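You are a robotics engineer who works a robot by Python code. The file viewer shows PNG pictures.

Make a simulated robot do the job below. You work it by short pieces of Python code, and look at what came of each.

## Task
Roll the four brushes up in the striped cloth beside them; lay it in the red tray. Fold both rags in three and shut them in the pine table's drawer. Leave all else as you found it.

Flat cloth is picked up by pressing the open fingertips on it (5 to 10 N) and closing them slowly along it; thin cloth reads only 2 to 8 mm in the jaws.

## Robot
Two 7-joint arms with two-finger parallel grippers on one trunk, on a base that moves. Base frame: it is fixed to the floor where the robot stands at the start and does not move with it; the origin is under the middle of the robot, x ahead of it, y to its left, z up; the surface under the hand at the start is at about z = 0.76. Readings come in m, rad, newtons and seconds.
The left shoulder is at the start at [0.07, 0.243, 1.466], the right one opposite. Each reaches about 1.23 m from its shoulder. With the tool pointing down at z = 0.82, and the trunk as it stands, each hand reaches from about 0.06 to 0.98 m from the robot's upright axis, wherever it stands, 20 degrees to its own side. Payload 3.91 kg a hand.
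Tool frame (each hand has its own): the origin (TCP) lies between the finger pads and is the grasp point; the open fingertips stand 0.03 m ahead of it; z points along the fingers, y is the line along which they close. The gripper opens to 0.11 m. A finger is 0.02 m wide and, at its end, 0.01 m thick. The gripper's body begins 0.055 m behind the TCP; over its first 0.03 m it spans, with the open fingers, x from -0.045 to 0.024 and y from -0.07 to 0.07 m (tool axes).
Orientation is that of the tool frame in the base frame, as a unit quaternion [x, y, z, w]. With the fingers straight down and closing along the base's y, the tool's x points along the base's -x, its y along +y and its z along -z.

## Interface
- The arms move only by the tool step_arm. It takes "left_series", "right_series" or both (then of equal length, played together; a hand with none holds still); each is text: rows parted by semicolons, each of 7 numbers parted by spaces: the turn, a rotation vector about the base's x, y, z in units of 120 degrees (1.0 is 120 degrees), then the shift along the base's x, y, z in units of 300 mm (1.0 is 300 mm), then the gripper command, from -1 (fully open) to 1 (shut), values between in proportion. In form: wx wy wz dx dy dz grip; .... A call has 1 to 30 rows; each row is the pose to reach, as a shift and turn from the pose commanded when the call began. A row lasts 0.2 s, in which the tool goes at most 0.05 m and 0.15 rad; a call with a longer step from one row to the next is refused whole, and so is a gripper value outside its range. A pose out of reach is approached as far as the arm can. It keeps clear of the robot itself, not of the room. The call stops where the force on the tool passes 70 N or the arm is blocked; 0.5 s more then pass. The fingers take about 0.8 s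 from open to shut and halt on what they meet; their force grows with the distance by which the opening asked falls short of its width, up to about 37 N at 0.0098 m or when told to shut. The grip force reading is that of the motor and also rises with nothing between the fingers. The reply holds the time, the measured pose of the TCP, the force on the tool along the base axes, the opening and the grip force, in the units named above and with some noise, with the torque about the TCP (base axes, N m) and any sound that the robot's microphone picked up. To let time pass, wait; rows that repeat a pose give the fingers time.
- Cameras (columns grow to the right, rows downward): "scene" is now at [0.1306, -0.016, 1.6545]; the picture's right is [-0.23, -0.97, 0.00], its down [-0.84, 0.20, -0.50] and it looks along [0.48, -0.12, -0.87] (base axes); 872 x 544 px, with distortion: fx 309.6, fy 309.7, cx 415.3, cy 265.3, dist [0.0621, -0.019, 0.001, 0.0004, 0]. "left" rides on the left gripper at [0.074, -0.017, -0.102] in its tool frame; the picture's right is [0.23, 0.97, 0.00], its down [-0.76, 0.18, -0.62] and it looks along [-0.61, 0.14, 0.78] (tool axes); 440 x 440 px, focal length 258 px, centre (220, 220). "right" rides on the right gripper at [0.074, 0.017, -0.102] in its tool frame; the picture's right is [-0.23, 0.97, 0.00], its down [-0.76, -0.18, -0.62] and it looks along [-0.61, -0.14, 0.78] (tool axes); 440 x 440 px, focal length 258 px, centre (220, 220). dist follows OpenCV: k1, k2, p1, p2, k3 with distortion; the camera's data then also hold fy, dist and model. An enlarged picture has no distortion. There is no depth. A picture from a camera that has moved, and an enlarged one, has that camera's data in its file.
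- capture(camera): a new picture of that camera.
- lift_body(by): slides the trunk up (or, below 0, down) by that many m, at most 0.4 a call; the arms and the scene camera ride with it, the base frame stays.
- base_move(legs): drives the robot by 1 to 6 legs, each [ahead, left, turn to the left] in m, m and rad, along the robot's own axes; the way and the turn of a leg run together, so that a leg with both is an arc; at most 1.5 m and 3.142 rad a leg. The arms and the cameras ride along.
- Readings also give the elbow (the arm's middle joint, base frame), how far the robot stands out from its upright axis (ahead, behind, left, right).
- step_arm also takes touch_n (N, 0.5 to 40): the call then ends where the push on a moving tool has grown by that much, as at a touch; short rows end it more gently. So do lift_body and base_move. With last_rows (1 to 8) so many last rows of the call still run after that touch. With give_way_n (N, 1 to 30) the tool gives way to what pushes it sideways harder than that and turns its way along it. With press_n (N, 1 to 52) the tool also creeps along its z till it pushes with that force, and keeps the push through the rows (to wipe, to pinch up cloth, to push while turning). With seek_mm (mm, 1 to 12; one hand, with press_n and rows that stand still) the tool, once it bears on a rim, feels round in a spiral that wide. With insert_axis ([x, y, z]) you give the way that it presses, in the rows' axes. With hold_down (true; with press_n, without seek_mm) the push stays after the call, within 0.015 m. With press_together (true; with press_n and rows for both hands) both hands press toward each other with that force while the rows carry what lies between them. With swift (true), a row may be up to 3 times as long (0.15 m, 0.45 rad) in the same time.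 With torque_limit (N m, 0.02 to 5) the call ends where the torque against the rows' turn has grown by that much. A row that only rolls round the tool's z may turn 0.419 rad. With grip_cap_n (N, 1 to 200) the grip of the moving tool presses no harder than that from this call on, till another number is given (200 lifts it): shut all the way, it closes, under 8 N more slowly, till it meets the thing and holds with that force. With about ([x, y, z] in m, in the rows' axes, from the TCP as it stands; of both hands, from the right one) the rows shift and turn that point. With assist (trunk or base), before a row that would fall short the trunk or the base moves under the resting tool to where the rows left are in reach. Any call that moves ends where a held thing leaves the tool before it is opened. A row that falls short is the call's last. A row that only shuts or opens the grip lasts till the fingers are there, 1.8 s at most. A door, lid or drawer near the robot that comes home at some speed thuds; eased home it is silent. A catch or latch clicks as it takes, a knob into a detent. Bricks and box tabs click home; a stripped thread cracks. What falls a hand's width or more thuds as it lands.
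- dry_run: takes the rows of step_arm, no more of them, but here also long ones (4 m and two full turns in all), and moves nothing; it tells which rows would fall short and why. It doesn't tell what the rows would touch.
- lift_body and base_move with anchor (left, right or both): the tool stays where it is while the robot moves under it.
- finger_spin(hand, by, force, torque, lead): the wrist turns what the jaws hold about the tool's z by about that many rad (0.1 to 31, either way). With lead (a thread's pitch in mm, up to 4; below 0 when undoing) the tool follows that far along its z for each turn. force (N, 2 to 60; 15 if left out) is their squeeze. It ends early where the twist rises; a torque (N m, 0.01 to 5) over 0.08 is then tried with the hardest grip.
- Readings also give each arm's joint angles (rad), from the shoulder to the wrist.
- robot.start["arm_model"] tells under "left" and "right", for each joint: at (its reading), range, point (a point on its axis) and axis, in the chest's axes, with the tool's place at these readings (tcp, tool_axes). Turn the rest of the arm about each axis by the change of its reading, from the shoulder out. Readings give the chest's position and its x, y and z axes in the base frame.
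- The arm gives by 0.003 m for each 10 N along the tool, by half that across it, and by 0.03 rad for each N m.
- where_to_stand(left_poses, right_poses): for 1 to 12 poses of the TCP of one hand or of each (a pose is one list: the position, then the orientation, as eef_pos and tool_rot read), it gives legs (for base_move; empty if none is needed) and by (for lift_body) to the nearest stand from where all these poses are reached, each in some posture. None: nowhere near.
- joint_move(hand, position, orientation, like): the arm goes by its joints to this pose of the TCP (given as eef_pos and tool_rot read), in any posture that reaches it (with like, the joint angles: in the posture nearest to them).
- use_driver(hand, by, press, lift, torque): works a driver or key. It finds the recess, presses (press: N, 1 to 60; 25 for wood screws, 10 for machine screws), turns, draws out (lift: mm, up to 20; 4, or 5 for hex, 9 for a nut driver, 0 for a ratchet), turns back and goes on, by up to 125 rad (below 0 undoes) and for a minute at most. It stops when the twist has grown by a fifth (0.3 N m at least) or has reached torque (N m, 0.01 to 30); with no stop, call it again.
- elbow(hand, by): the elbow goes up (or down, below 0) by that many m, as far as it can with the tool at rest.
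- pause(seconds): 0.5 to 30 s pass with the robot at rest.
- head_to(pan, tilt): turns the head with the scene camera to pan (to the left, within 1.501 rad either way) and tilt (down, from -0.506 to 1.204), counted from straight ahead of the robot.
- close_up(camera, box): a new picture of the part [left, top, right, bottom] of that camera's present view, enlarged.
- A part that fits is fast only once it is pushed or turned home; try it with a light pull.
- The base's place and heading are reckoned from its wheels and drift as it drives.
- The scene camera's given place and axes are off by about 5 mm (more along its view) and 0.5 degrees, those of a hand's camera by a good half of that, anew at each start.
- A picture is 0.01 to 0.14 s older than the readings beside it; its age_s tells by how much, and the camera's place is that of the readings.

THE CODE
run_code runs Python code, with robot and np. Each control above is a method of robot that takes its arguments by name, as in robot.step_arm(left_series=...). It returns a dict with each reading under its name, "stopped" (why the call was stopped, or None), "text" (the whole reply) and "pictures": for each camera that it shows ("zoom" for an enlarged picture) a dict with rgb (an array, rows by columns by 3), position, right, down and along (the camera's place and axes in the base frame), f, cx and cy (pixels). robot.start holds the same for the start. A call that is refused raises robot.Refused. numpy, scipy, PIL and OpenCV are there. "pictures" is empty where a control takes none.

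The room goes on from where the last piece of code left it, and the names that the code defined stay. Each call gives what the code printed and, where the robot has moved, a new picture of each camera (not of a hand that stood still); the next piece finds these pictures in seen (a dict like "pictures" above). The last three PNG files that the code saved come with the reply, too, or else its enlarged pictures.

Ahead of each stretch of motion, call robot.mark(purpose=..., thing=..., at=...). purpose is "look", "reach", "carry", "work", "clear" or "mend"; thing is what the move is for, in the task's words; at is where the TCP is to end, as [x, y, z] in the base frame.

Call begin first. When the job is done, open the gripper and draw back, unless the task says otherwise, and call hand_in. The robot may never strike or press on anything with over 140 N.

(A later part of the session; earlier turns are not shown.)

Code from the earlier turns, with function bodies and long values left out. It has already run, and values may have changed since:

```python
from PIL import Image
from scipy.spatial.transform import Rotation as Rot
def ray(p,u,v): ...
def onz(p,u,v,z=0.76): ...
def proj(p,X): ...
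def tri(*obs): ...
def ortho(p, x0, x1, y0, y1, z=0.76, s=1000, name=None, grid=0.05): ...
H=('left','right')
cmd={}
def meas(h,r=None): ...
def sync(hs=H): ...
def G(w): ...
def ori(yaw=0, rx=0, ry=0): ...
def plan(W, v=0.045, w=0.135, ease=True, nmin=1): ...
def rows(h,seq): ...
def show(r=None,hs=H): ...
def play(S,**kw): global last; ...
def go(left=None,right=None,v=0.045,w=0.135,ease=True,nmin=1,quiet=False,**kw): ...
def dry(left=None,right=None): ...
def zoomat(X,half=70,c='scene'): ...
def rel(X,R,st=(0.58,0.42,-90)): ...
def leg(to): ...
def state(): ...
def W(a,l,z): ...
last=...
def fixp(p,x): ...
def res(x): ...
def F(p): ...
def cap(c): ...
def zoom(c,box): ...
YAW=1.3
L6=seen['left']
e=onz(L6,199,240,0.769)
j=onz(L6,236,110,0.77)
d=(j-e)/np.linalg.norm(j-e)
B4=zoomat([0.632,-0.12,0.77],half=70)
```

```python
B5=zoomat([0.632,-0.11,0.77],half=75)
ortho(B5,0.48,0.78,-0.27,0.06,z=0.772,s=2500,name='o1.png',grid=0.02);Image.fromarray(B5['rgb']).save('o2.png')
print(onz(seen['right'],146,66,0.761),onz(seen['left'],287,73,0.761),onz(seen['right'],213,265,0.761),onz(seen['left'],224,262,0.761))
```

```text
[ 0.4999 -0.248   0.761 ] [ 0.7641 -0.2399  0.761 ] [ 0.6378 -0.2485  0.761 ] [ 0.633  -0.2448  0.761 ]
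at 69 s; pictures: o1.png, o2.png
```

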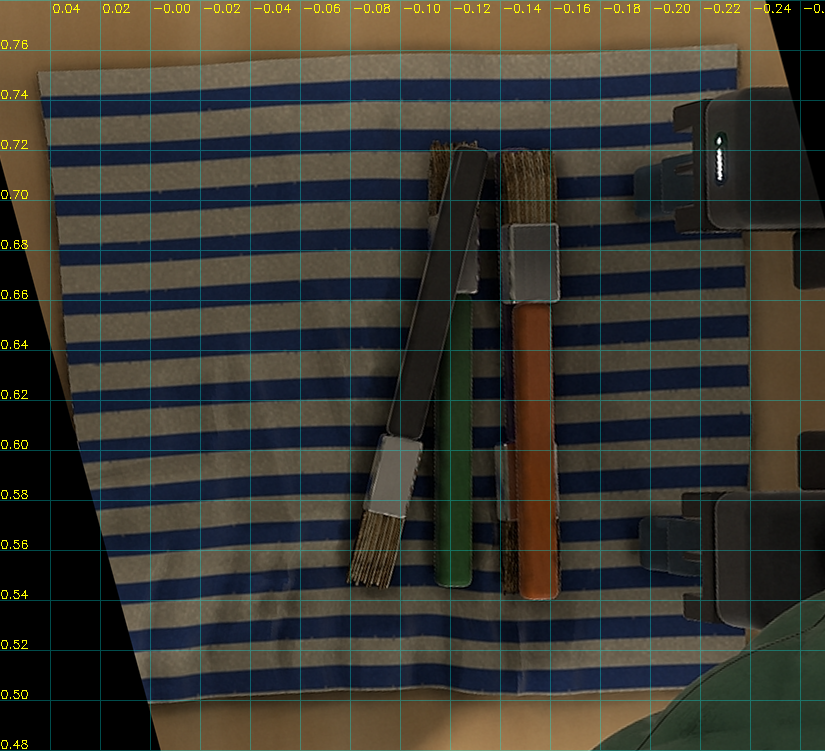

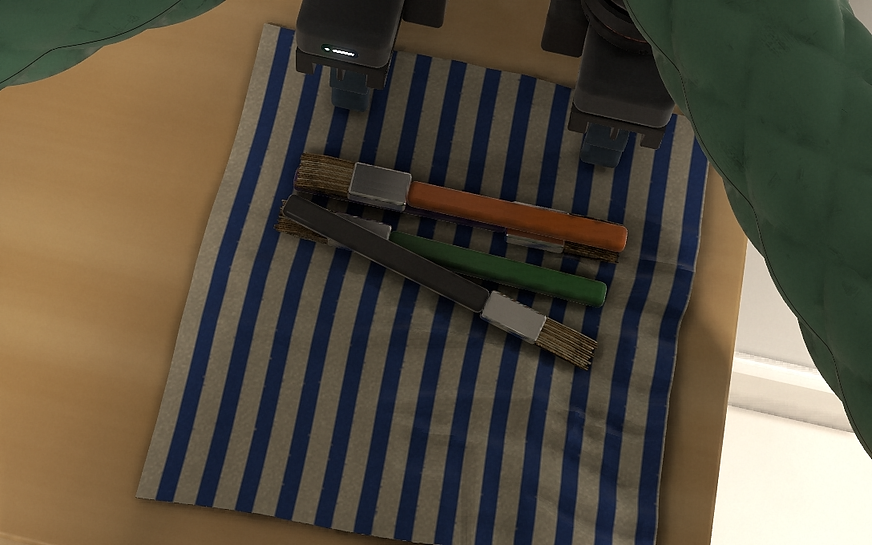

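```python
robot.mark(purpose='mend',thing='black brush',at=[0.648,-0.112,0.8015])
go(left=[([0.70,-0.21,0.825],None,0.03),([0.665,-0.13,0.835],ori(170),0.028),([0.648,-0.112,0.822],ori(166.8),0.028)],v=0.035);
L7=seen['left'] if False else cap('left')
ortho(L7,0.58,0.76,-0.19,-0.05,z=0.779,s=4000,name='o1.png',grid=0.01);
```

```text
t 71.0 stopped: None
  left [ 0.6486 -0.1132  0.8216] z [ 0.  0. -1.] y [-0.223 -0.975  0.   ] F [0.3, -0.4, -0.1] w 0.029 gf 0.1
at 71 s; pictures: scene, left, o1.png
```

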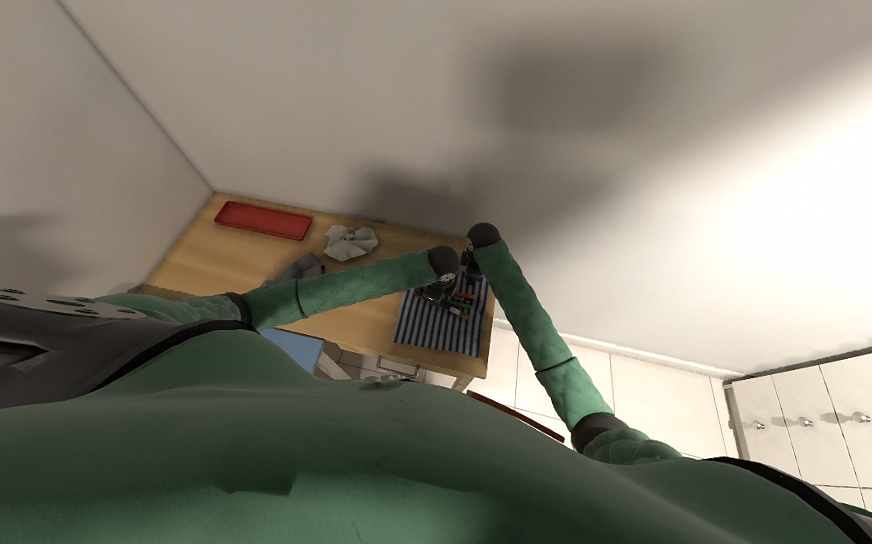

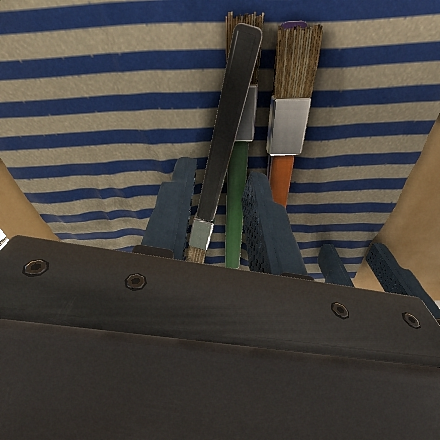

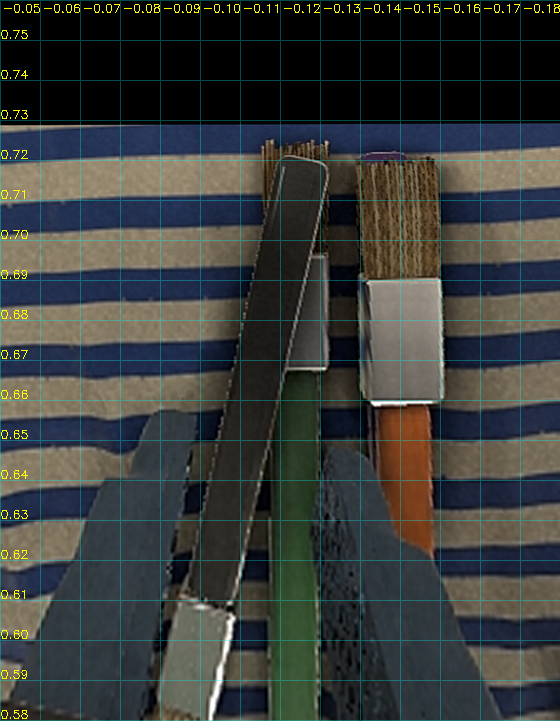

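```python
go(left=[([0.647,-0.1112,0.802],None,0.026)],v=0.012,touch_n=3)
go(left=[(None,None,0.0)],nmin=3,grip_cap_n=7)
if last['left_grip_width']>0.008:
    go(left=[([0.648,-0.112,0.808],ori(167,0,3.5),None),([0.649,-0.1235,0.809],ori(180.5,0,3.5),None)],v=0.01,w=0.07)
    go(left=[([0.649,-0.1235,0.799],None,None)],v=0.003,ease=False,touch_n=1.2)
z=zoomat([0.632,-0.13,0.78],half=70)
```

```text
t 72.1 stopped: None
  left [ 0.6482 -0.1128  0.8011] z [-0.002  0.002 -1.   ] y [-0.223 -0.975 -0.002] F [0.6, -0.2, 0.2] w 0.026 gf 0.1
t 74.4 stopped: None
  left [ 0.6485 -0.1127  0.801 ] z [-0.004 -0.002 -1.   ] y [-0.223 -0.975  0.002] F [0.3, -0.7, 2.2] w 0.0125 gf 9.0
t 76.0 stopped: None
  left [ 0.6507 -0.1251  0.8077] z [-0.066  0.004 -0.998] y [ 0.006 -1.    -0.004] F [0.4, -0.2, -0.2] w 0.0125 gf 8.4
t 77.4 stopped: stopped in row 4 (left hand): the force on the tool changed by as much as was asked; the commanded pose now lies on the row's line, as far along as the tool got
  left [ 0.6506 -0.125   0.802 ] z [-0.068  0.002 -0.998] y [ 0.01  -1.    -0.002] F [0.4, -0.1, -0.2] w 0.0125 gf 8.4
at 77 s; pictures: scene, left, 094_zoom.png
```

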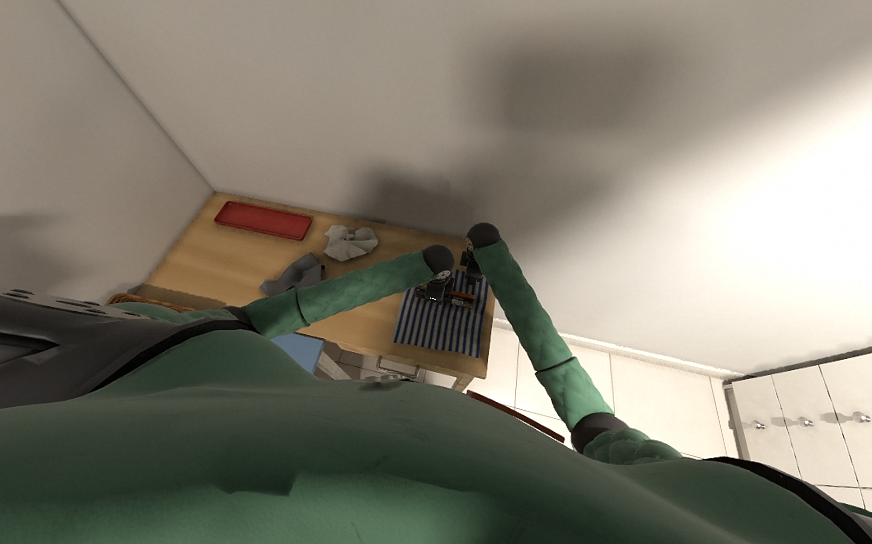

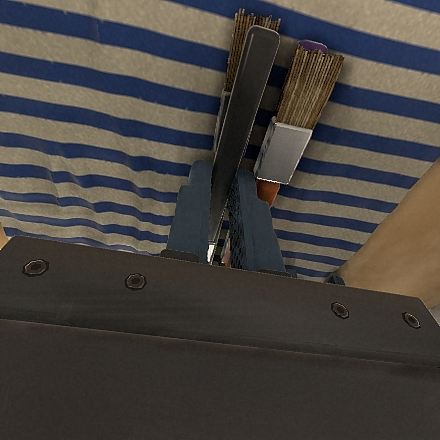

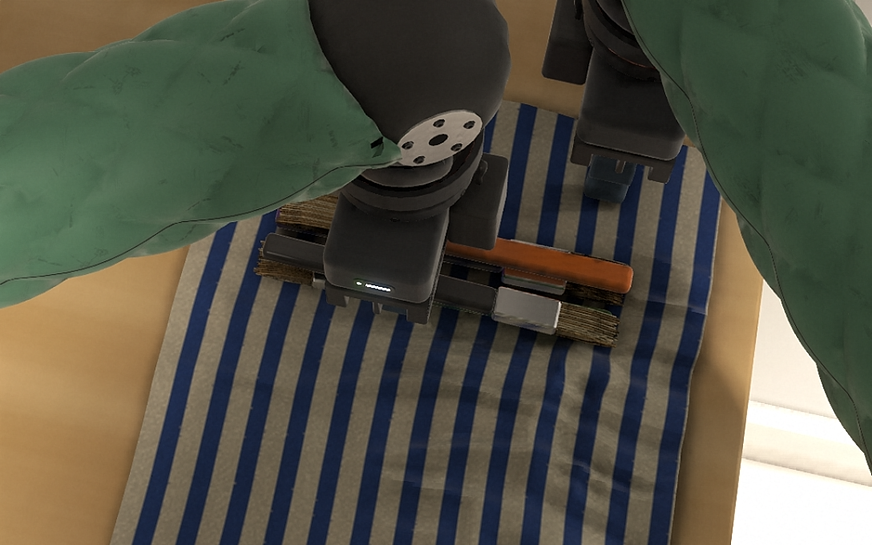

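```python
p=cmd['left'][0].copy()
play({'left':[(p+[0,0.0005,0],cmd['left'][1],0.0175)]*2})
robot.mark(purpose='reach',thing='striped cloth',at=[0.703,-0.217,0.792])
go(left=[(p+[0.001,0.0005,0.012],None,None),(p+[0.003,0,0.03],None,None),([0.69,-0.195,0.835],ori(180+YAW),0.032),([0.703,-0.2175,0.812],None,0.032),([0.703,-0.2175,0.795],None,None)],
   right=[(None,None,None)]*3+[([0.563,-0.223,0.796],None,None),([0.563,-0.223,0.795],None,None)],v=0.025,grip_cap_n=200)
B6=zoomat([0.632,-0.11,0.77],half=75)
ortho(B6,0.48,0.78,-0.27,0.06,z=0.772,s=2500,name='o1.png',grid=0.02);Image.fromarray(B6['rgb']).save('o2.png')
```

```text
t 80.3 stopped: None
  left [ 0.7031 -0.2178  0.7944] z [ 0.002 -0.004 -1.   ] y [ 0.022 -1.     0.004] F [0.4, 0.0, -0.1] w 0.0325 gf 0.1
  right [ 0.5631 -0.2249  0.7951] z [-0.004  0.006 -1.   ] y [-0.02   1.     0.006] F [0.1, 0.0, -0.2] w 0.032 gf 0.0
at 80 s; pictures: scene, left, o1.png, o2.png
```

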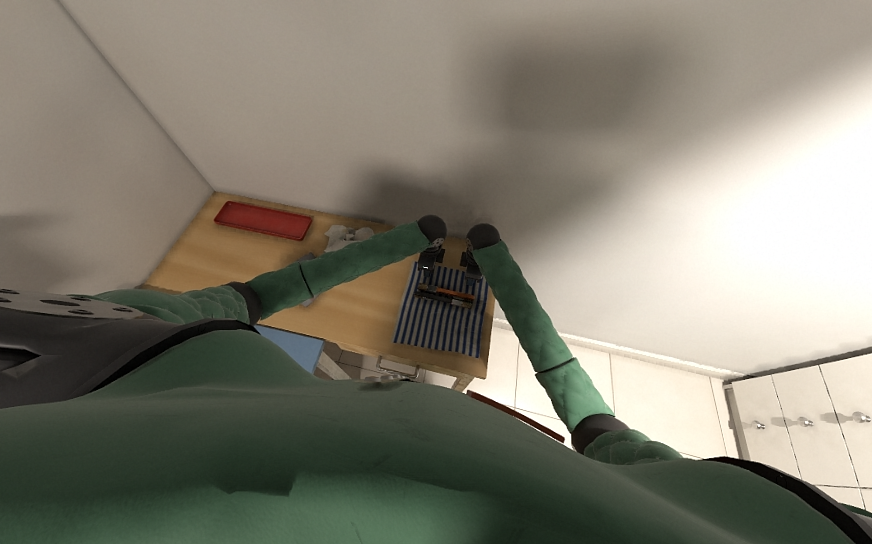

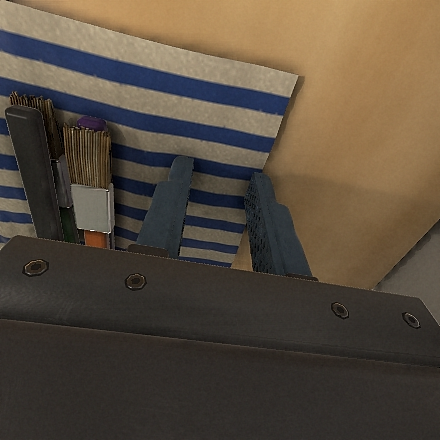

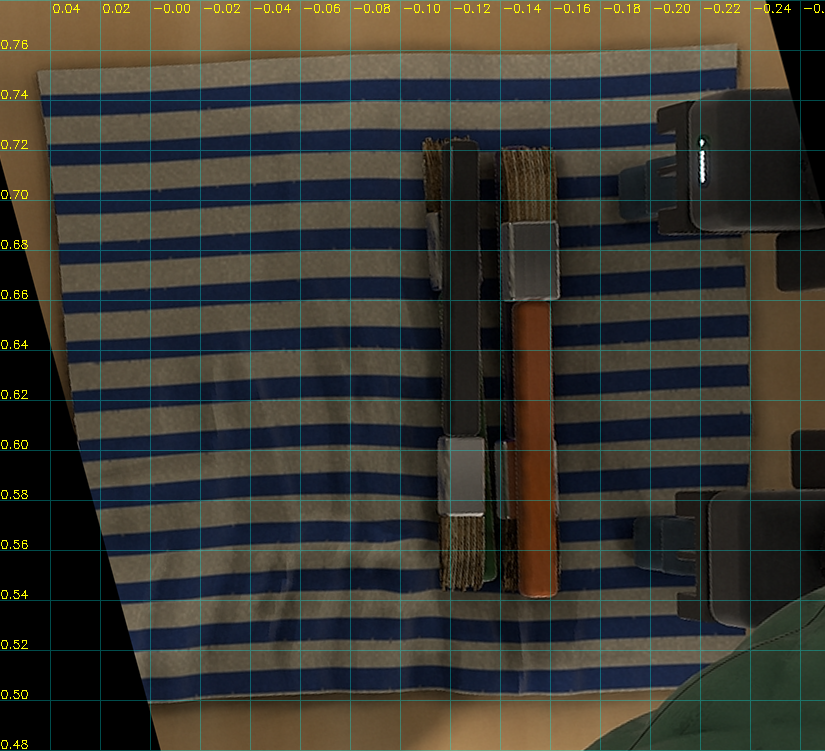

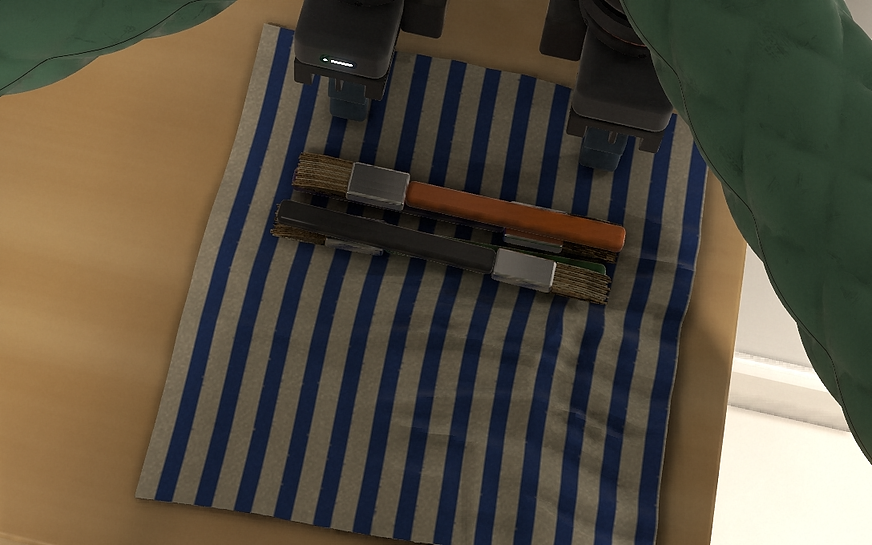

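```python
robot.mark(purpose='work',thing='striped cloth',at=[0.703,-0.204,0.791])
def pinch(shift,w0,n=6,press=6,dz=-0.003,hold=3):
    S={}
    for h,s in shift.items():
        p,R,_=cmd[h]; p=p+np.array([0,0,dz]); s=np.array(s,float)
        S[h]=[(p,R,w0)]*hold+[(p+s*(i+1)/n,R,w0*(1-(i+1)/n)) for i in range(n)]
    r=play(S,press_n=press)
    for h in shift: cmd[h][2]=0.0
    show(r,list(shift)); return r
pinch({'left':[0,0.013,0],'right':[0,0.013,0]},0.032);print(last['text'])
z=zoomat([0.632,-0.17,0.78],half=70)
```

```text
t 82.7 stopped: None
  left [ 0.7026 -0.2051  0.7915] z [ 0.004 -0.006 -1.   ] y [ 0.02  -1.     0.006] F [0.2, -1.5, 6.4] w 0.0022 gf 36.9
  right [ 0.5631 -0.2122  0.7921] z [-0.006  0.006 -1.   ] y [-0.018  1.     0.006] F [-0.3, 0.2, 6.4] w 0.0065 gf 13.0
time_s: 82.7
left_eef_pos: [0.7026, -0.2051, 0.7915]
left_tool_rot: [1.0, 0.01, 0.002, 0.003]
left_contact_force: [0.2, -1.5, 6.4]
left_torque: [-0.04, 0.06, 0.0]
left_grip_width: 0.0022
left_grasp_force: 36.9
left_joint angles: [0.346, 0.511, -0.923, 1.768, 0.569, -1.569, -0.675]
left_elbow: [1.071, 0.137, 1.016]
right_eef_pos: [0.5631, -0.2122, 0.7921]
right_tool_rot: [-0.009, 1.0, 0.003, -0.003]
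right_contact_force: [-0.3, 0.2, 6.4]
right_torque: [0.01, 0.01, 0.0]
right_grip_width: 0.0065
right_grasp_force: 13.0
right_joint angles: [0.185, 0.216, -0.656, 1.709, 0.283, -1.723, -0.895]
right_elbow: [0.252, 0.183, 0.947]
left joints allow a turn about the tool's z of: [3.142, -2.967]
right joints allow a turn about the tool's z of: [1.396, -3.142]
trunk travel left (down, up): [-0.911, 0.029]
robot x, y, heading: [0.587, 0.3854, -1.552]
stands out: [0.66, 0.27, 0.58, 0.42]
chest position: [0.5871, 0.3765, 1.4653]
chest axes: [[0.0161, -0.9999, -0.0058], [0.9999, 0.0161, -0.0009], [0.001, -0.0058, 1.0]]
head pan, tilt: [0.251, 1.042]
stops so far: 1
at 83 s; pictures: scene, right, left, 103_zoom.png
```

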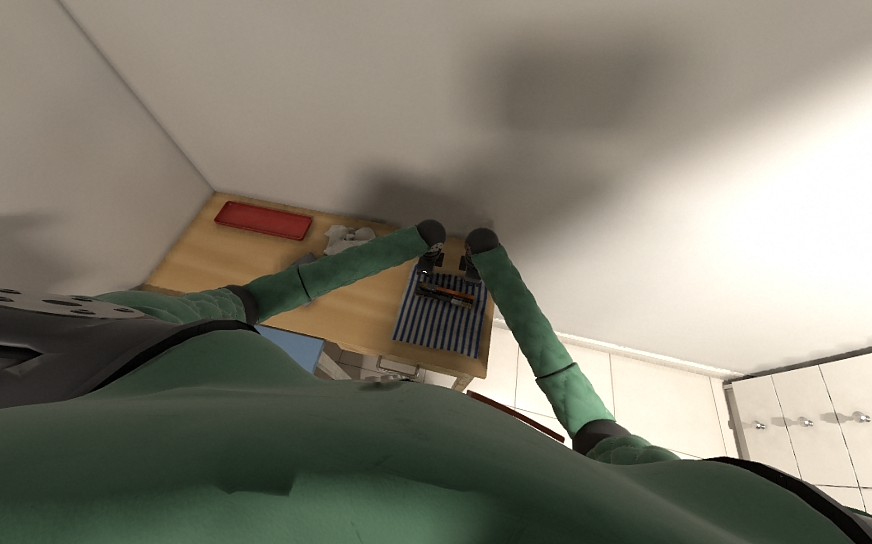

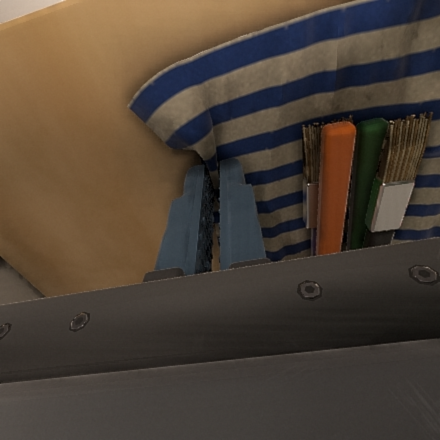

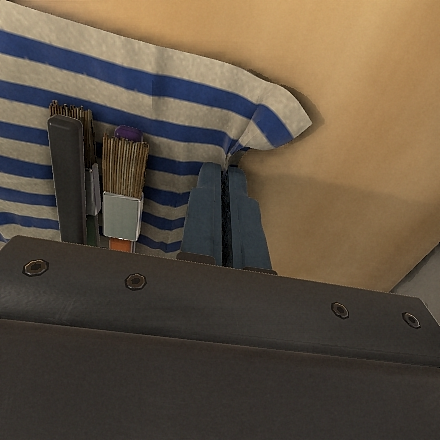

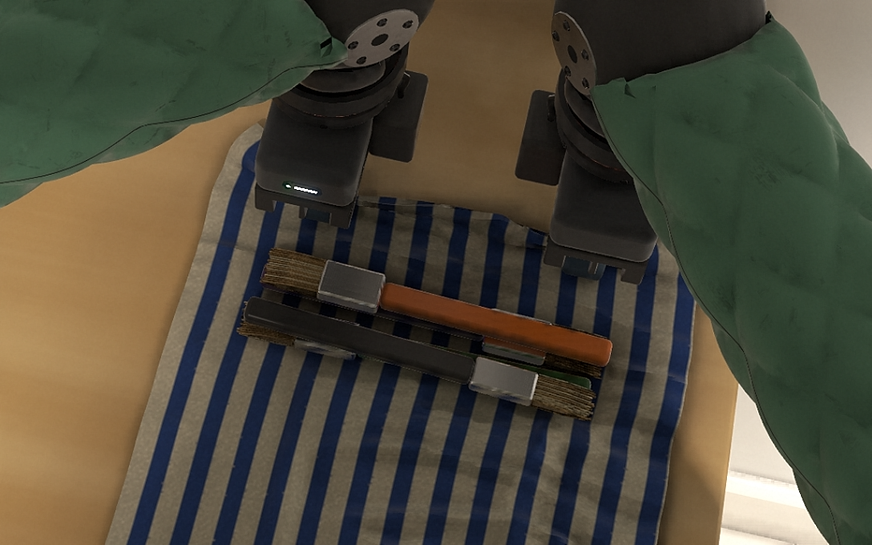

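```python
def T(p,R,w=None,d=0.03): return (np.array(p,float)-d*R.apply([0,0,1]),R,w)
YB={'left':180+YAW,'right':YAW}
def O(h,lean): return Rot.from_euler('z',YAW,degrees=True)*ori(YB[h]-YAW,-lean)
def wp(h,x,pts): return [T([x,y+(x-0.633)*np.tan(np.radians(YAW)),z],O(h,l),w) for y,z,l,w in pts]
robot.mark(purpose='work',thing='striped cloth',at=[0.703,-0.112,0.815])
pts=[(-0.203,0.776,3,None),(-0.186,0.794,12,None),(-0.160,0.803,26,None),(-0.134,0.794,42,None)]
go(left=wp('left',0.703,pts),right=wp('right',0.563,pts),v=0.015,w=0.09);state()
z=zoomat([0.632,-0.14,0.78],half=70)
```

```text
t 85.0 stopped: None
  left [ 0.7025 -0.1114  0.8146] z [ 0.016 -0.663 -0.748] y [ 0.024 -0.748  0.664] F [-0.3, 0.1, -0.6] w 0.0025 gf 37.1
  right [ 0.5629 -0.1145  0.8139] z [ 0.02  -0.668 -0.744] y [-0.014  0.744 -0.668] F [-0.2, 0.0, 0.1] w 0.0065 gf 13.7
  robot x, y, heading [0.587, 0.3853, -1.552]
  left_elbow [1.13, 0.266, 1.018]
  right_elbow [0.1691, 0.331, 0.953]
  stands out [0.53, 0.27, 0.64, 0.51]
  trunk travel left (down, up) [-0.911, 0.029]
at 85 s; pictures: scene, right, left, 107_zoom.png
```

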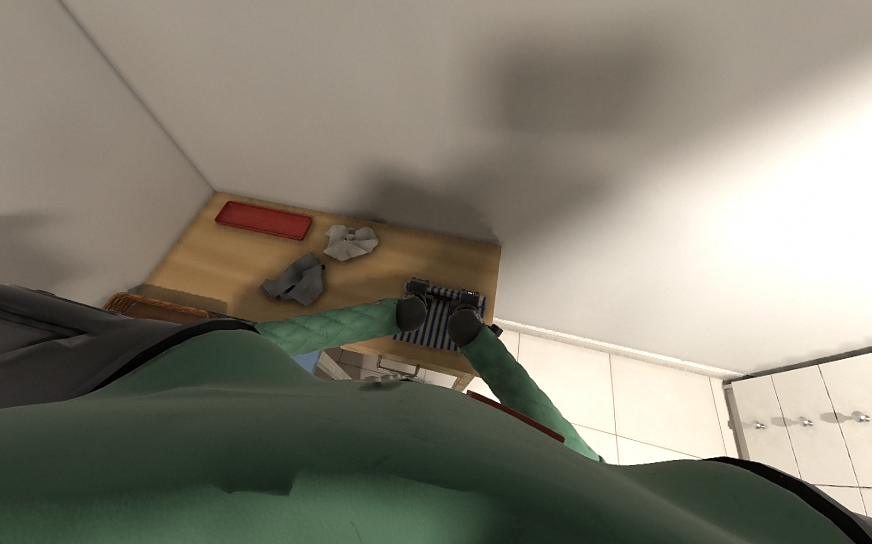

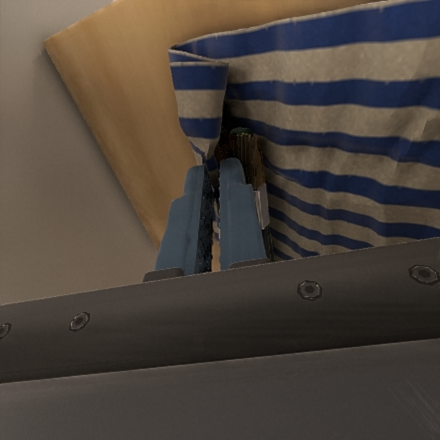

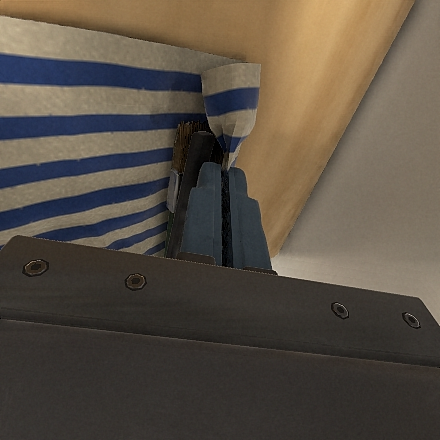

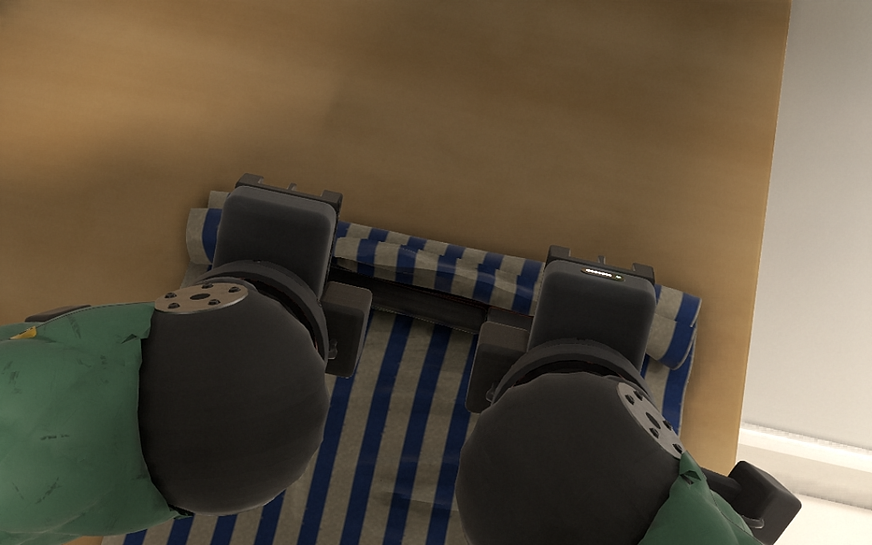

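```python
a=zoom('right',[130,20,310,200]);b=zoom('left',[130,30,310,210]);c=zoomat([0.632,-0.14,0.78],half=40)
Image.fromarray(np.hstack([a['rgb'],b['rgb']])).save('o1.png');Image.fromarray(c['rgb']).save('o2.png')
```

```text
at 87 s; pictures: o1.png, o2.png
```

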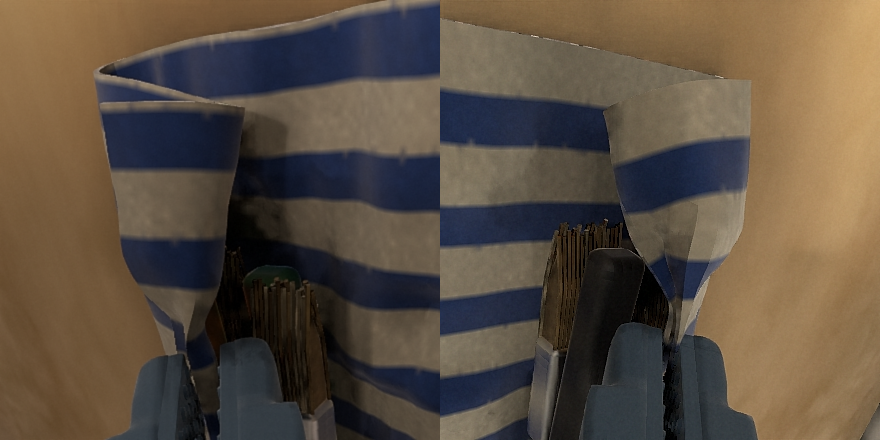

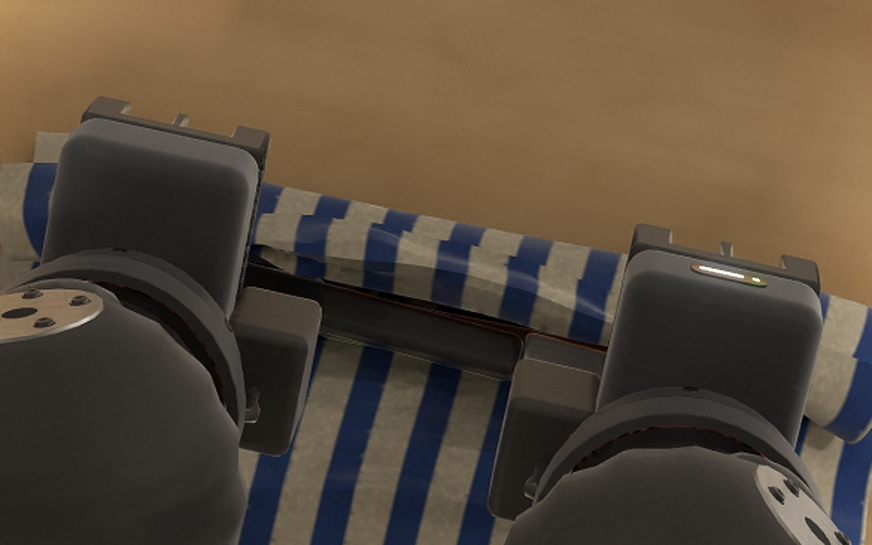

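```python
robot.mark(purpose='clear',thing='striped cloth',at=[0.703,-0.03,0.86])
pts=[(-0.131,0.797,45,0.012),(-0.120,0.799,45,0.016),(-0.095,0.808,40,0.02),(-0.03,0.825,15,0.03)]
dry(left=wp('left',0.703,pts+[(0.015,0.762,0,0.03)]),right=wp('right',0.563,pts+[(0.015,0.762,0,0.03)]))
cmd['left'][2]=0.003;cmd['right'][2]=0.005
go(left=wp('left',0.703,pts[:1]),right=wp('right',0.563,pts[:1]),nmin=3,quiet=True)
go(left=wp('left',0.703,pts[1:]),right=wp('right',0.563,pts[1:]),v=0.02,w=0.1);state()
z=zoomat([0.632,-0.11,0.78],half=70)
```

```text
8 rows: every row is in reach
t 90.5 stopped: None
  left [ 0.7036 -0.0201  0.8525] z [ 0.003 -0.252 -0.968] y [ 0.026 -0.967  0.252] F [0.0, 0.3, 0.0] w 0.0305 gf 0.0
  right [ 0.5629 -0.0227  0.8518] z [ 0.009 -0.262 -0.965] y [-0.025  0.965 -0.262] F [0.1, 0.0, 0.0] w 0.0293 gf 0.1
  robot x, y, heading [0.587, 0.3854, -1.552]
  left_elbow [1.141, 0.272, 1.025]
  right_elbow [0.184, 0.349, 0.95]
  stands out [0.45, 0.27, 0.65, 0.49]
  trunk travel left (down, up) [-0.911, 0.029]
at 91 s; pictures: scene, right, left, 117_zoom.png
```

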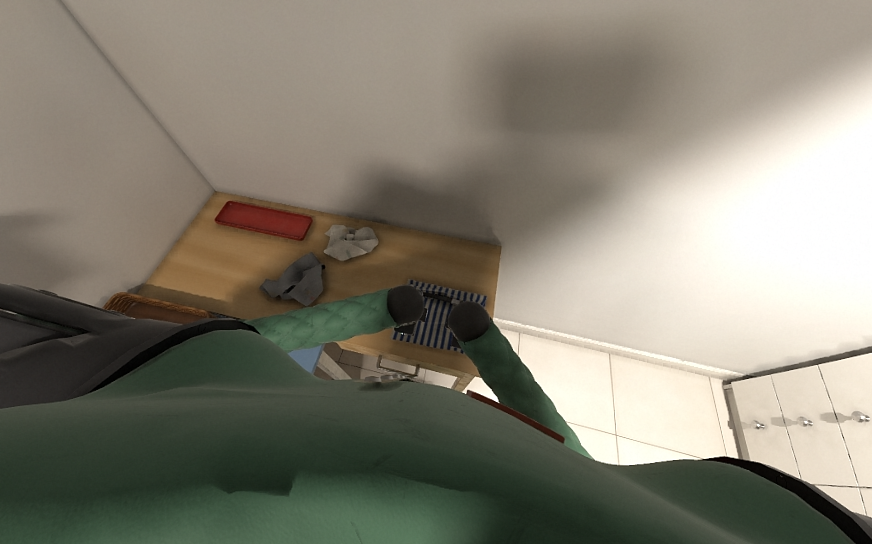

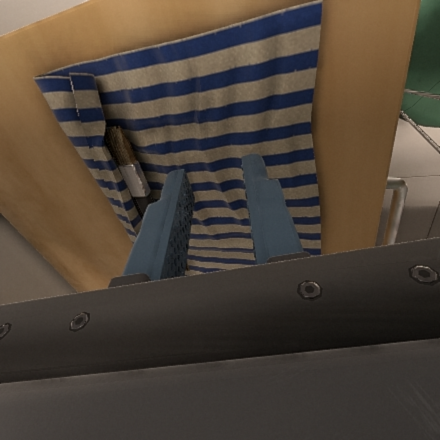

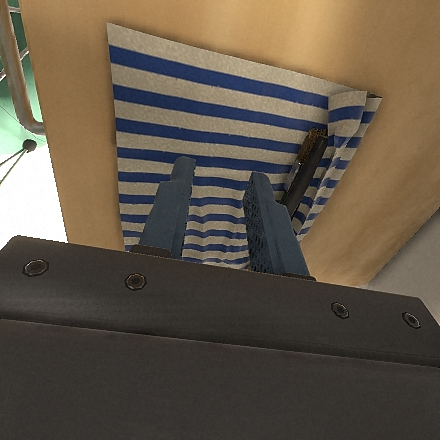

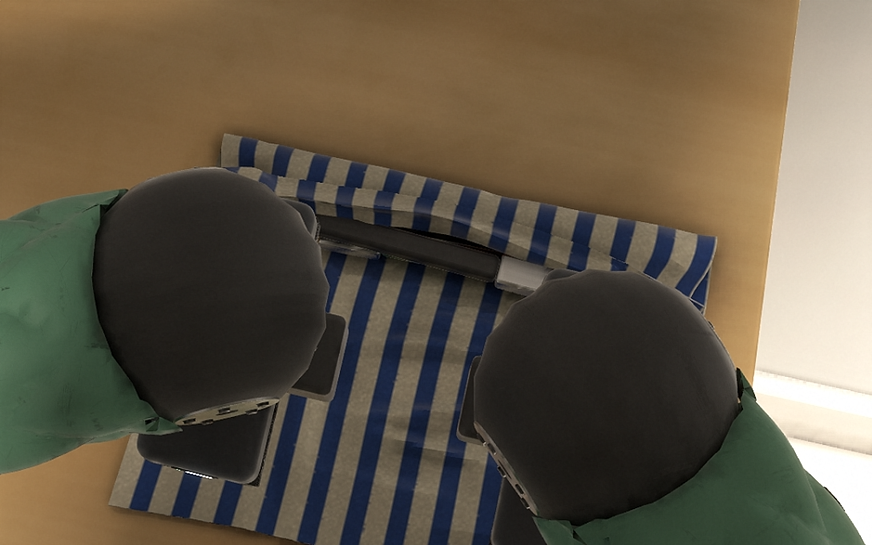

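```python
a=zoom('right',[20,50,200,230]);b=zoom('left',[240,70,420,250]);c=zoomat([0.632,-0.14,0.78],half=55)
Image.fromarray(np.hstack([a['rgb'],b['rgb']])).save('o1.png');Image.fromarray(c['rgb']).save('o2.png')
ortho(c,0.48,0.78,-0.22,0.0,z=0.778,s=3000,name='o3.png',grid=0.02);
print('near corners',onz(seen['right'],322,1,0.761),onz(seen['right'],322,250,0.761),onz(seen['left'],107,23,0.761),onz(seen['left'],124,250,0.761))
print('fold',onz(seen['right'],34,77,0.764),onz(seen['left'],383,98,0.764))
```

```text
near corners [0.4952 0.0241 0.761 ] [0.6839 0.0313 0.761 ] [0.758  0.0364 0.761 ] [0.5792 0.0232 0.761 ]
fold [ 0.4982 -0.1873  0.764 ] [ 0.759  -0.1686  0.764 ]
at 91 s; pictures: o1.png, o2.png, o3.png
```

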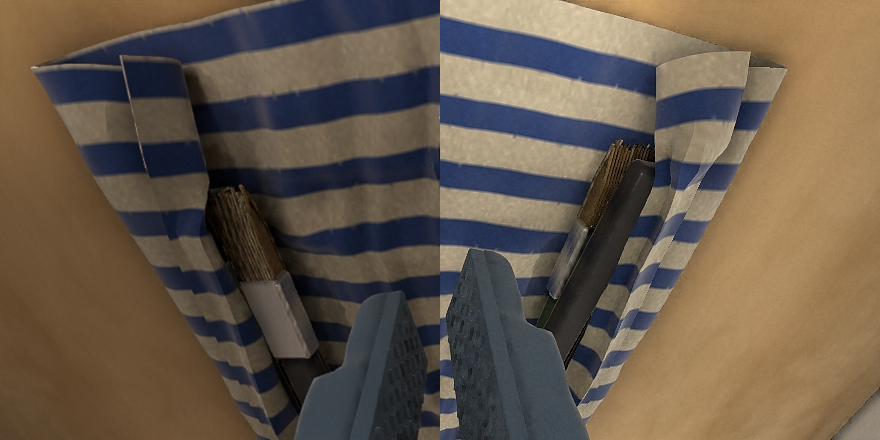

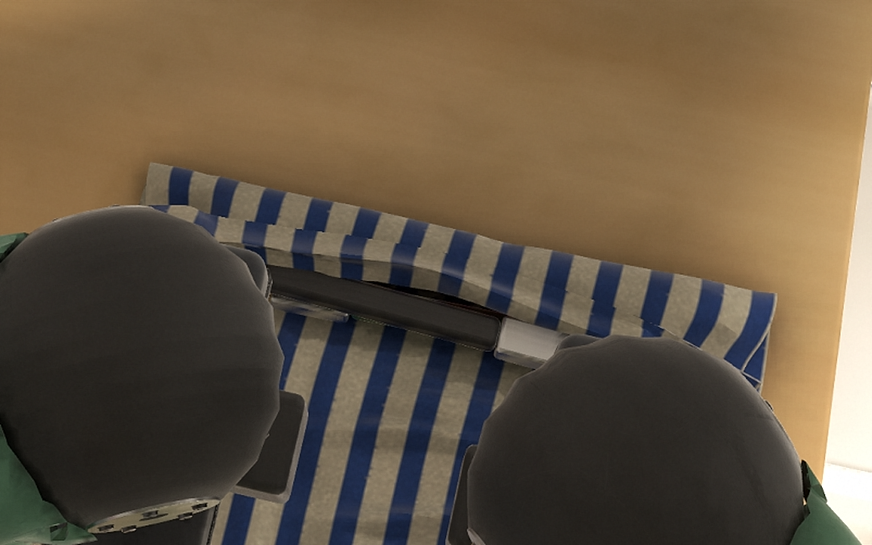

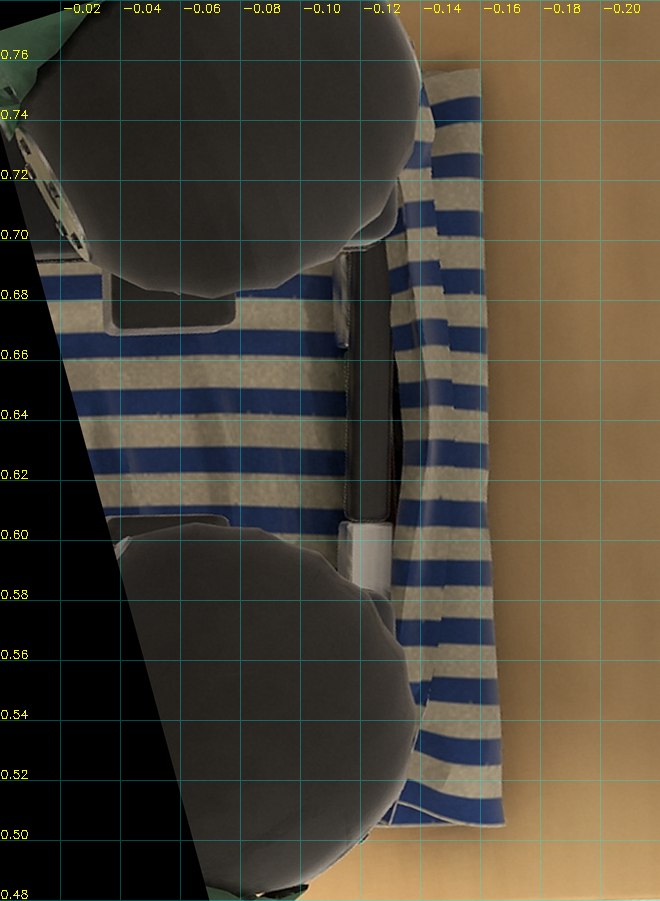

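```python
XL,XR=0.696,0.566
app=[(-0.10,0.815,4,0.06),(-0.144,0.80,0,0.072),(-0.144,0.7635,0,0.072)]
tilt=[(-0.143,0.780,28,None),(-0.132,0.795,58,None),(-0.112,0.835,82,None),(-0.09,0.885,104,None)]
dry(left=wp('left',XL,app+tilt),right=wp('right',XR,app+tilt))
print(last['text'])
```

```text
22 rows: every row is in reach
time_s: 90.5
left_eef_pos: [0.7036, -0.0201, 0.8525]
left_tool_rot: [0.992, 0.013, 0.0, 0.127]
left_contact_force: [0.0, 0.3, 0.0]
left_torque: [-0.04, 0.0, 0.0]
left_grip_width: 0.0305
left_grasp_force: 0.0
left_joint angles: [0.072, 0.668, -0.983, 2.218, 0.183, -1.552, -0.454]
left_elbow: [1.141, 0.272, 1.025]
right_eef_pos: [0.5629, -0.0227, 0.8518]
right_tool_rot: [-0.013, 0.991, -0.132, 0.003]
right_contact_force: [0.1, 0.0, 0.0]
right_torque: [0.0, 0.0, -0.01]
right_grip_width: 0.0293
right_grasp_force: 0.1
right_joint angles: [-0.131, 0.347, -0.777, 2.162, -0.044, -1.635, -0.749]
right_elbow: [0.184, 0.349, 0.95]
left joints allow a turn about the tool's z of: [3.665, -2.443]
right joints allow a turn about the tool's z of: [1.222, -3.84]
trunk travel left (down, up): [-0.911, 0.029]
robot x, y, heading: [0.587, 0.3854, -1.552]
stands out: [0.45, 0.27, 0.65, 0.49]
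chest position: [0.5874, 0.3798, 1.4652]
chest axes: [[0.0162, -0.9999, -0.0036], [0.9999, 0.0162, -0.0011], [0.0012, -0.0035, 1.0]]
head pan, tilt: [0.251, 1.042]
stops so far: 1
at 91 s; pictures: scene
```

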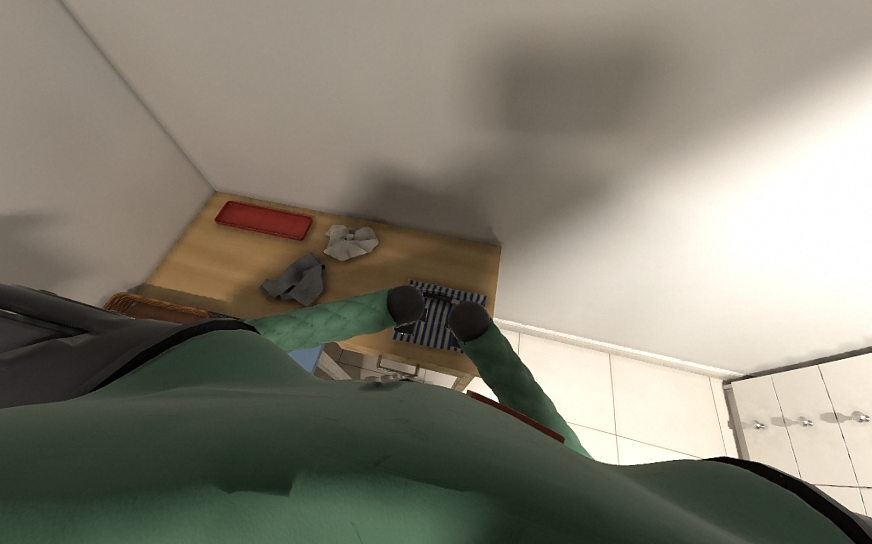

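```python
robot.mark(purpose='reach',thing='striped cloth with the brushes',at=[0.696,-0.143,0.7935])
go(left=wp('left',XL,app[:2]+[(-0.144,0.785,0,0.072)]),right=wp('right',XR,app[:2]+[(-0.144,0.785,0,0.072)]),v=0.035)
z=zoomat([0.632,-0.14,0.78],half=60)
```

```text
t 92.1 stopped: None
  left [ 0.6969 -0.1414  0.8127] z [-0.     0.006 -1.   ] y [ 0.024 -1.    -0.006] F [0.2, -0.2, 0.1] w 0.0717 gf 0.1
  right [ 0.5658 -0.1444  0.8117] z [ 0.    -0.004 -1.   ] y [-0.026  1.    -0.004] F [0.0, 0.0, -0.2] w 0.072 gf 0.1
at 92 s; pictures: scene, right, left, 127_zoom.png
```

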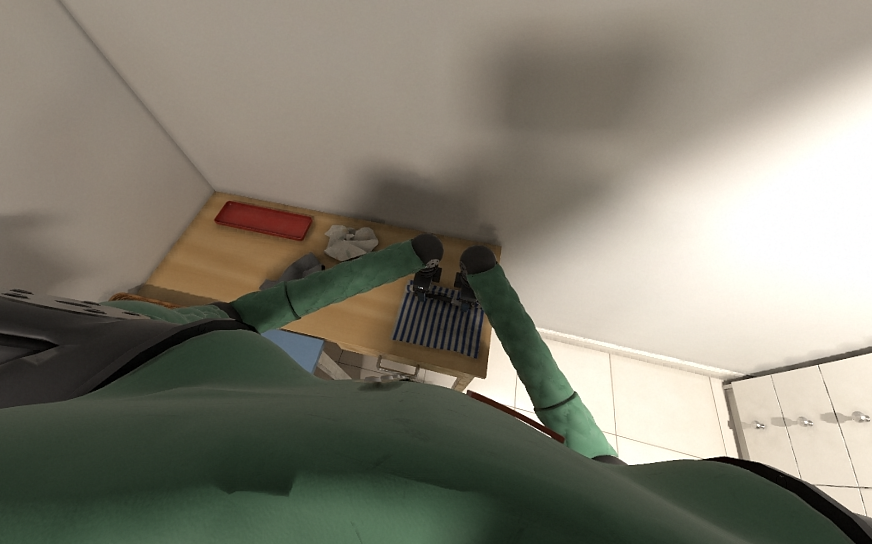

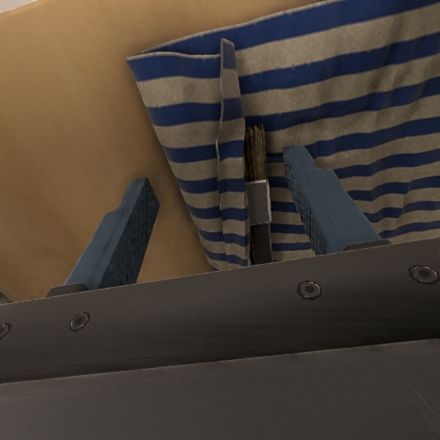

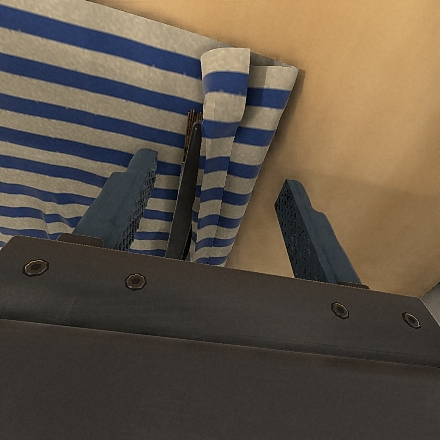

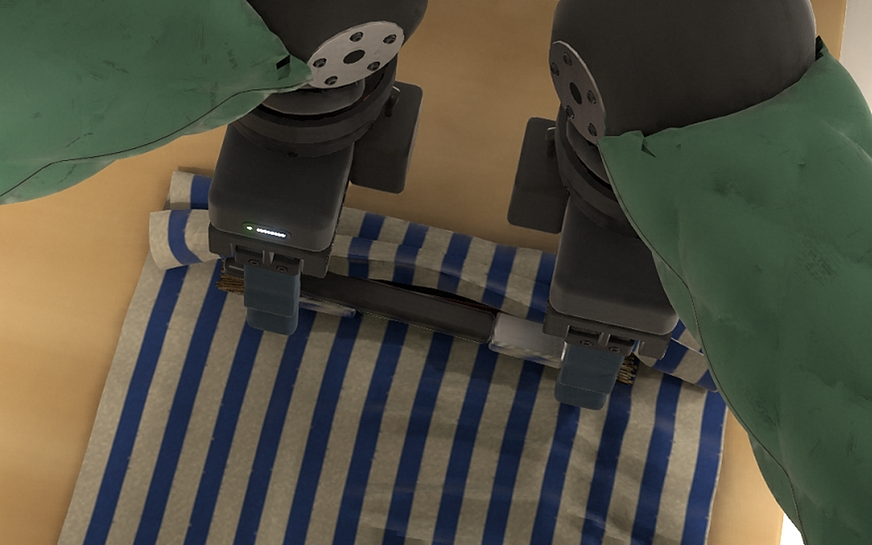

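```python
R8,L8=seen['right'],seen['left']
print('R strip corner',tri((a,122,55),(R8,222,38)),'crease',tri((a,181,61),(R8,234,43)),'fold',tri((a,32,67),(R8,126,58)))
print('L strip corner',tri((b,310,52),(L8,250,48)),'crease',tri((b,217,66),(L8,201,57)),'fold',tri((b,347,68),(L8,299,69)))
print('black tip',tri((a,233,187),(R8,256,127)))
a2=zoom('right',[110,20,350,260]);b2=zoom('left',[110,20,350,260])
Image.fromarray(np.hstack([a2['rgb'],b2['rgb']])).save('o1.png')
```

```text
R strip corner (array([ 0.4992, -0.1297,  0.7873]), [0.0002142155422613412, 0.0002142155422614813]) crease (array([ 0.5039, -0.1249,  0.7722]), [0.0006733957924005254, 0.0006733957924004268]) fold (array([ 0.4981, -0.174 ,  0.7767]), [0.0004499005085522989, 0.0004499005085523811])
L strip corner (array([ 0.7617, -0.1383,  0.776 ]), [0.0002572207784404588, 0.00025722077844025497]) crease (array([ 0.7512, -0.1174,  0.7656]), [0.00071424485747076, 0.000714244857470607]) fold (array([ 0.7591, -0.1661,  0.7654]), [6.67292904349987e-05, 6.672929043505195e-05])
black tip (array([ 0.5393, -0.1201,  0.7806]), [0.0006686452912860907, 0.0006686452912860996])
at 92 s; pictures: o1.png
```

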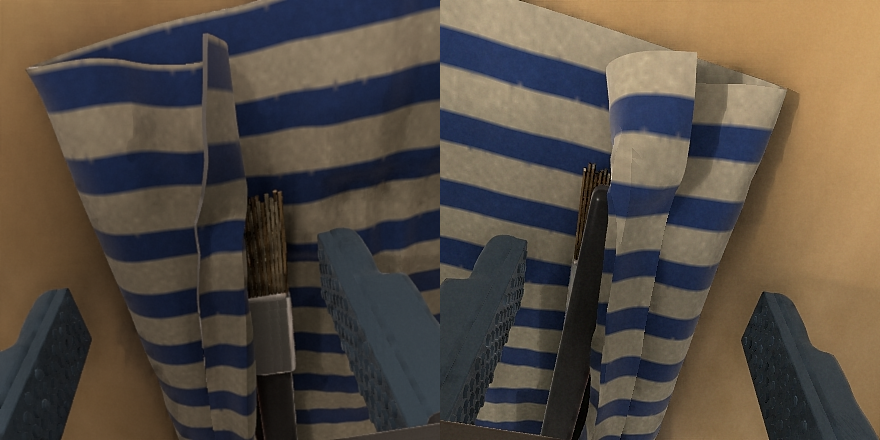

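```python
robot.mark(purpose='work',thing='striped cloth with the brushes',at=[0.696,-0.143,0.7935])
go(left=wp('left',XL,[(-0.1455,0.7645,0,0.072)]),right=wp('right',XR,[(-0.1455,0.7645,0,0.072)]),v=0.01,touch_n=4)
if not last['stopped']:
    play({h:[(cmd[h][0],cmd[h][1],w) for w in np.linspace(0.064,0.028,7)] for h in H},grip_cap_n=8);show()
z=zoomat([0.632,-0.14,0.78],half=60)
```

```text
t 93.9 stopped: stopped in row 3 (right hand): the force on the tool changed by as much as was asked; the commanded pose now lies on the row's line, as far along as the tool got
  left [ 0.6964 -0.1431  0.7927] z [-0.     0.006 -1.   ] y [ 0.024 -1.    -0.006] F [0.2, -0.2, 0.2] w 0.0717 gf 0.1
  right [ 0.5662 -0.1458  0.7922] z [ 0.    -0.004 -1.   ] y [-0.026  1.    -0.004] F [-0.1, 0.1, 0.6] w 0.072 gf 0.1
at 94 s; pictures: scene, right, left, 133_zoom.png
```

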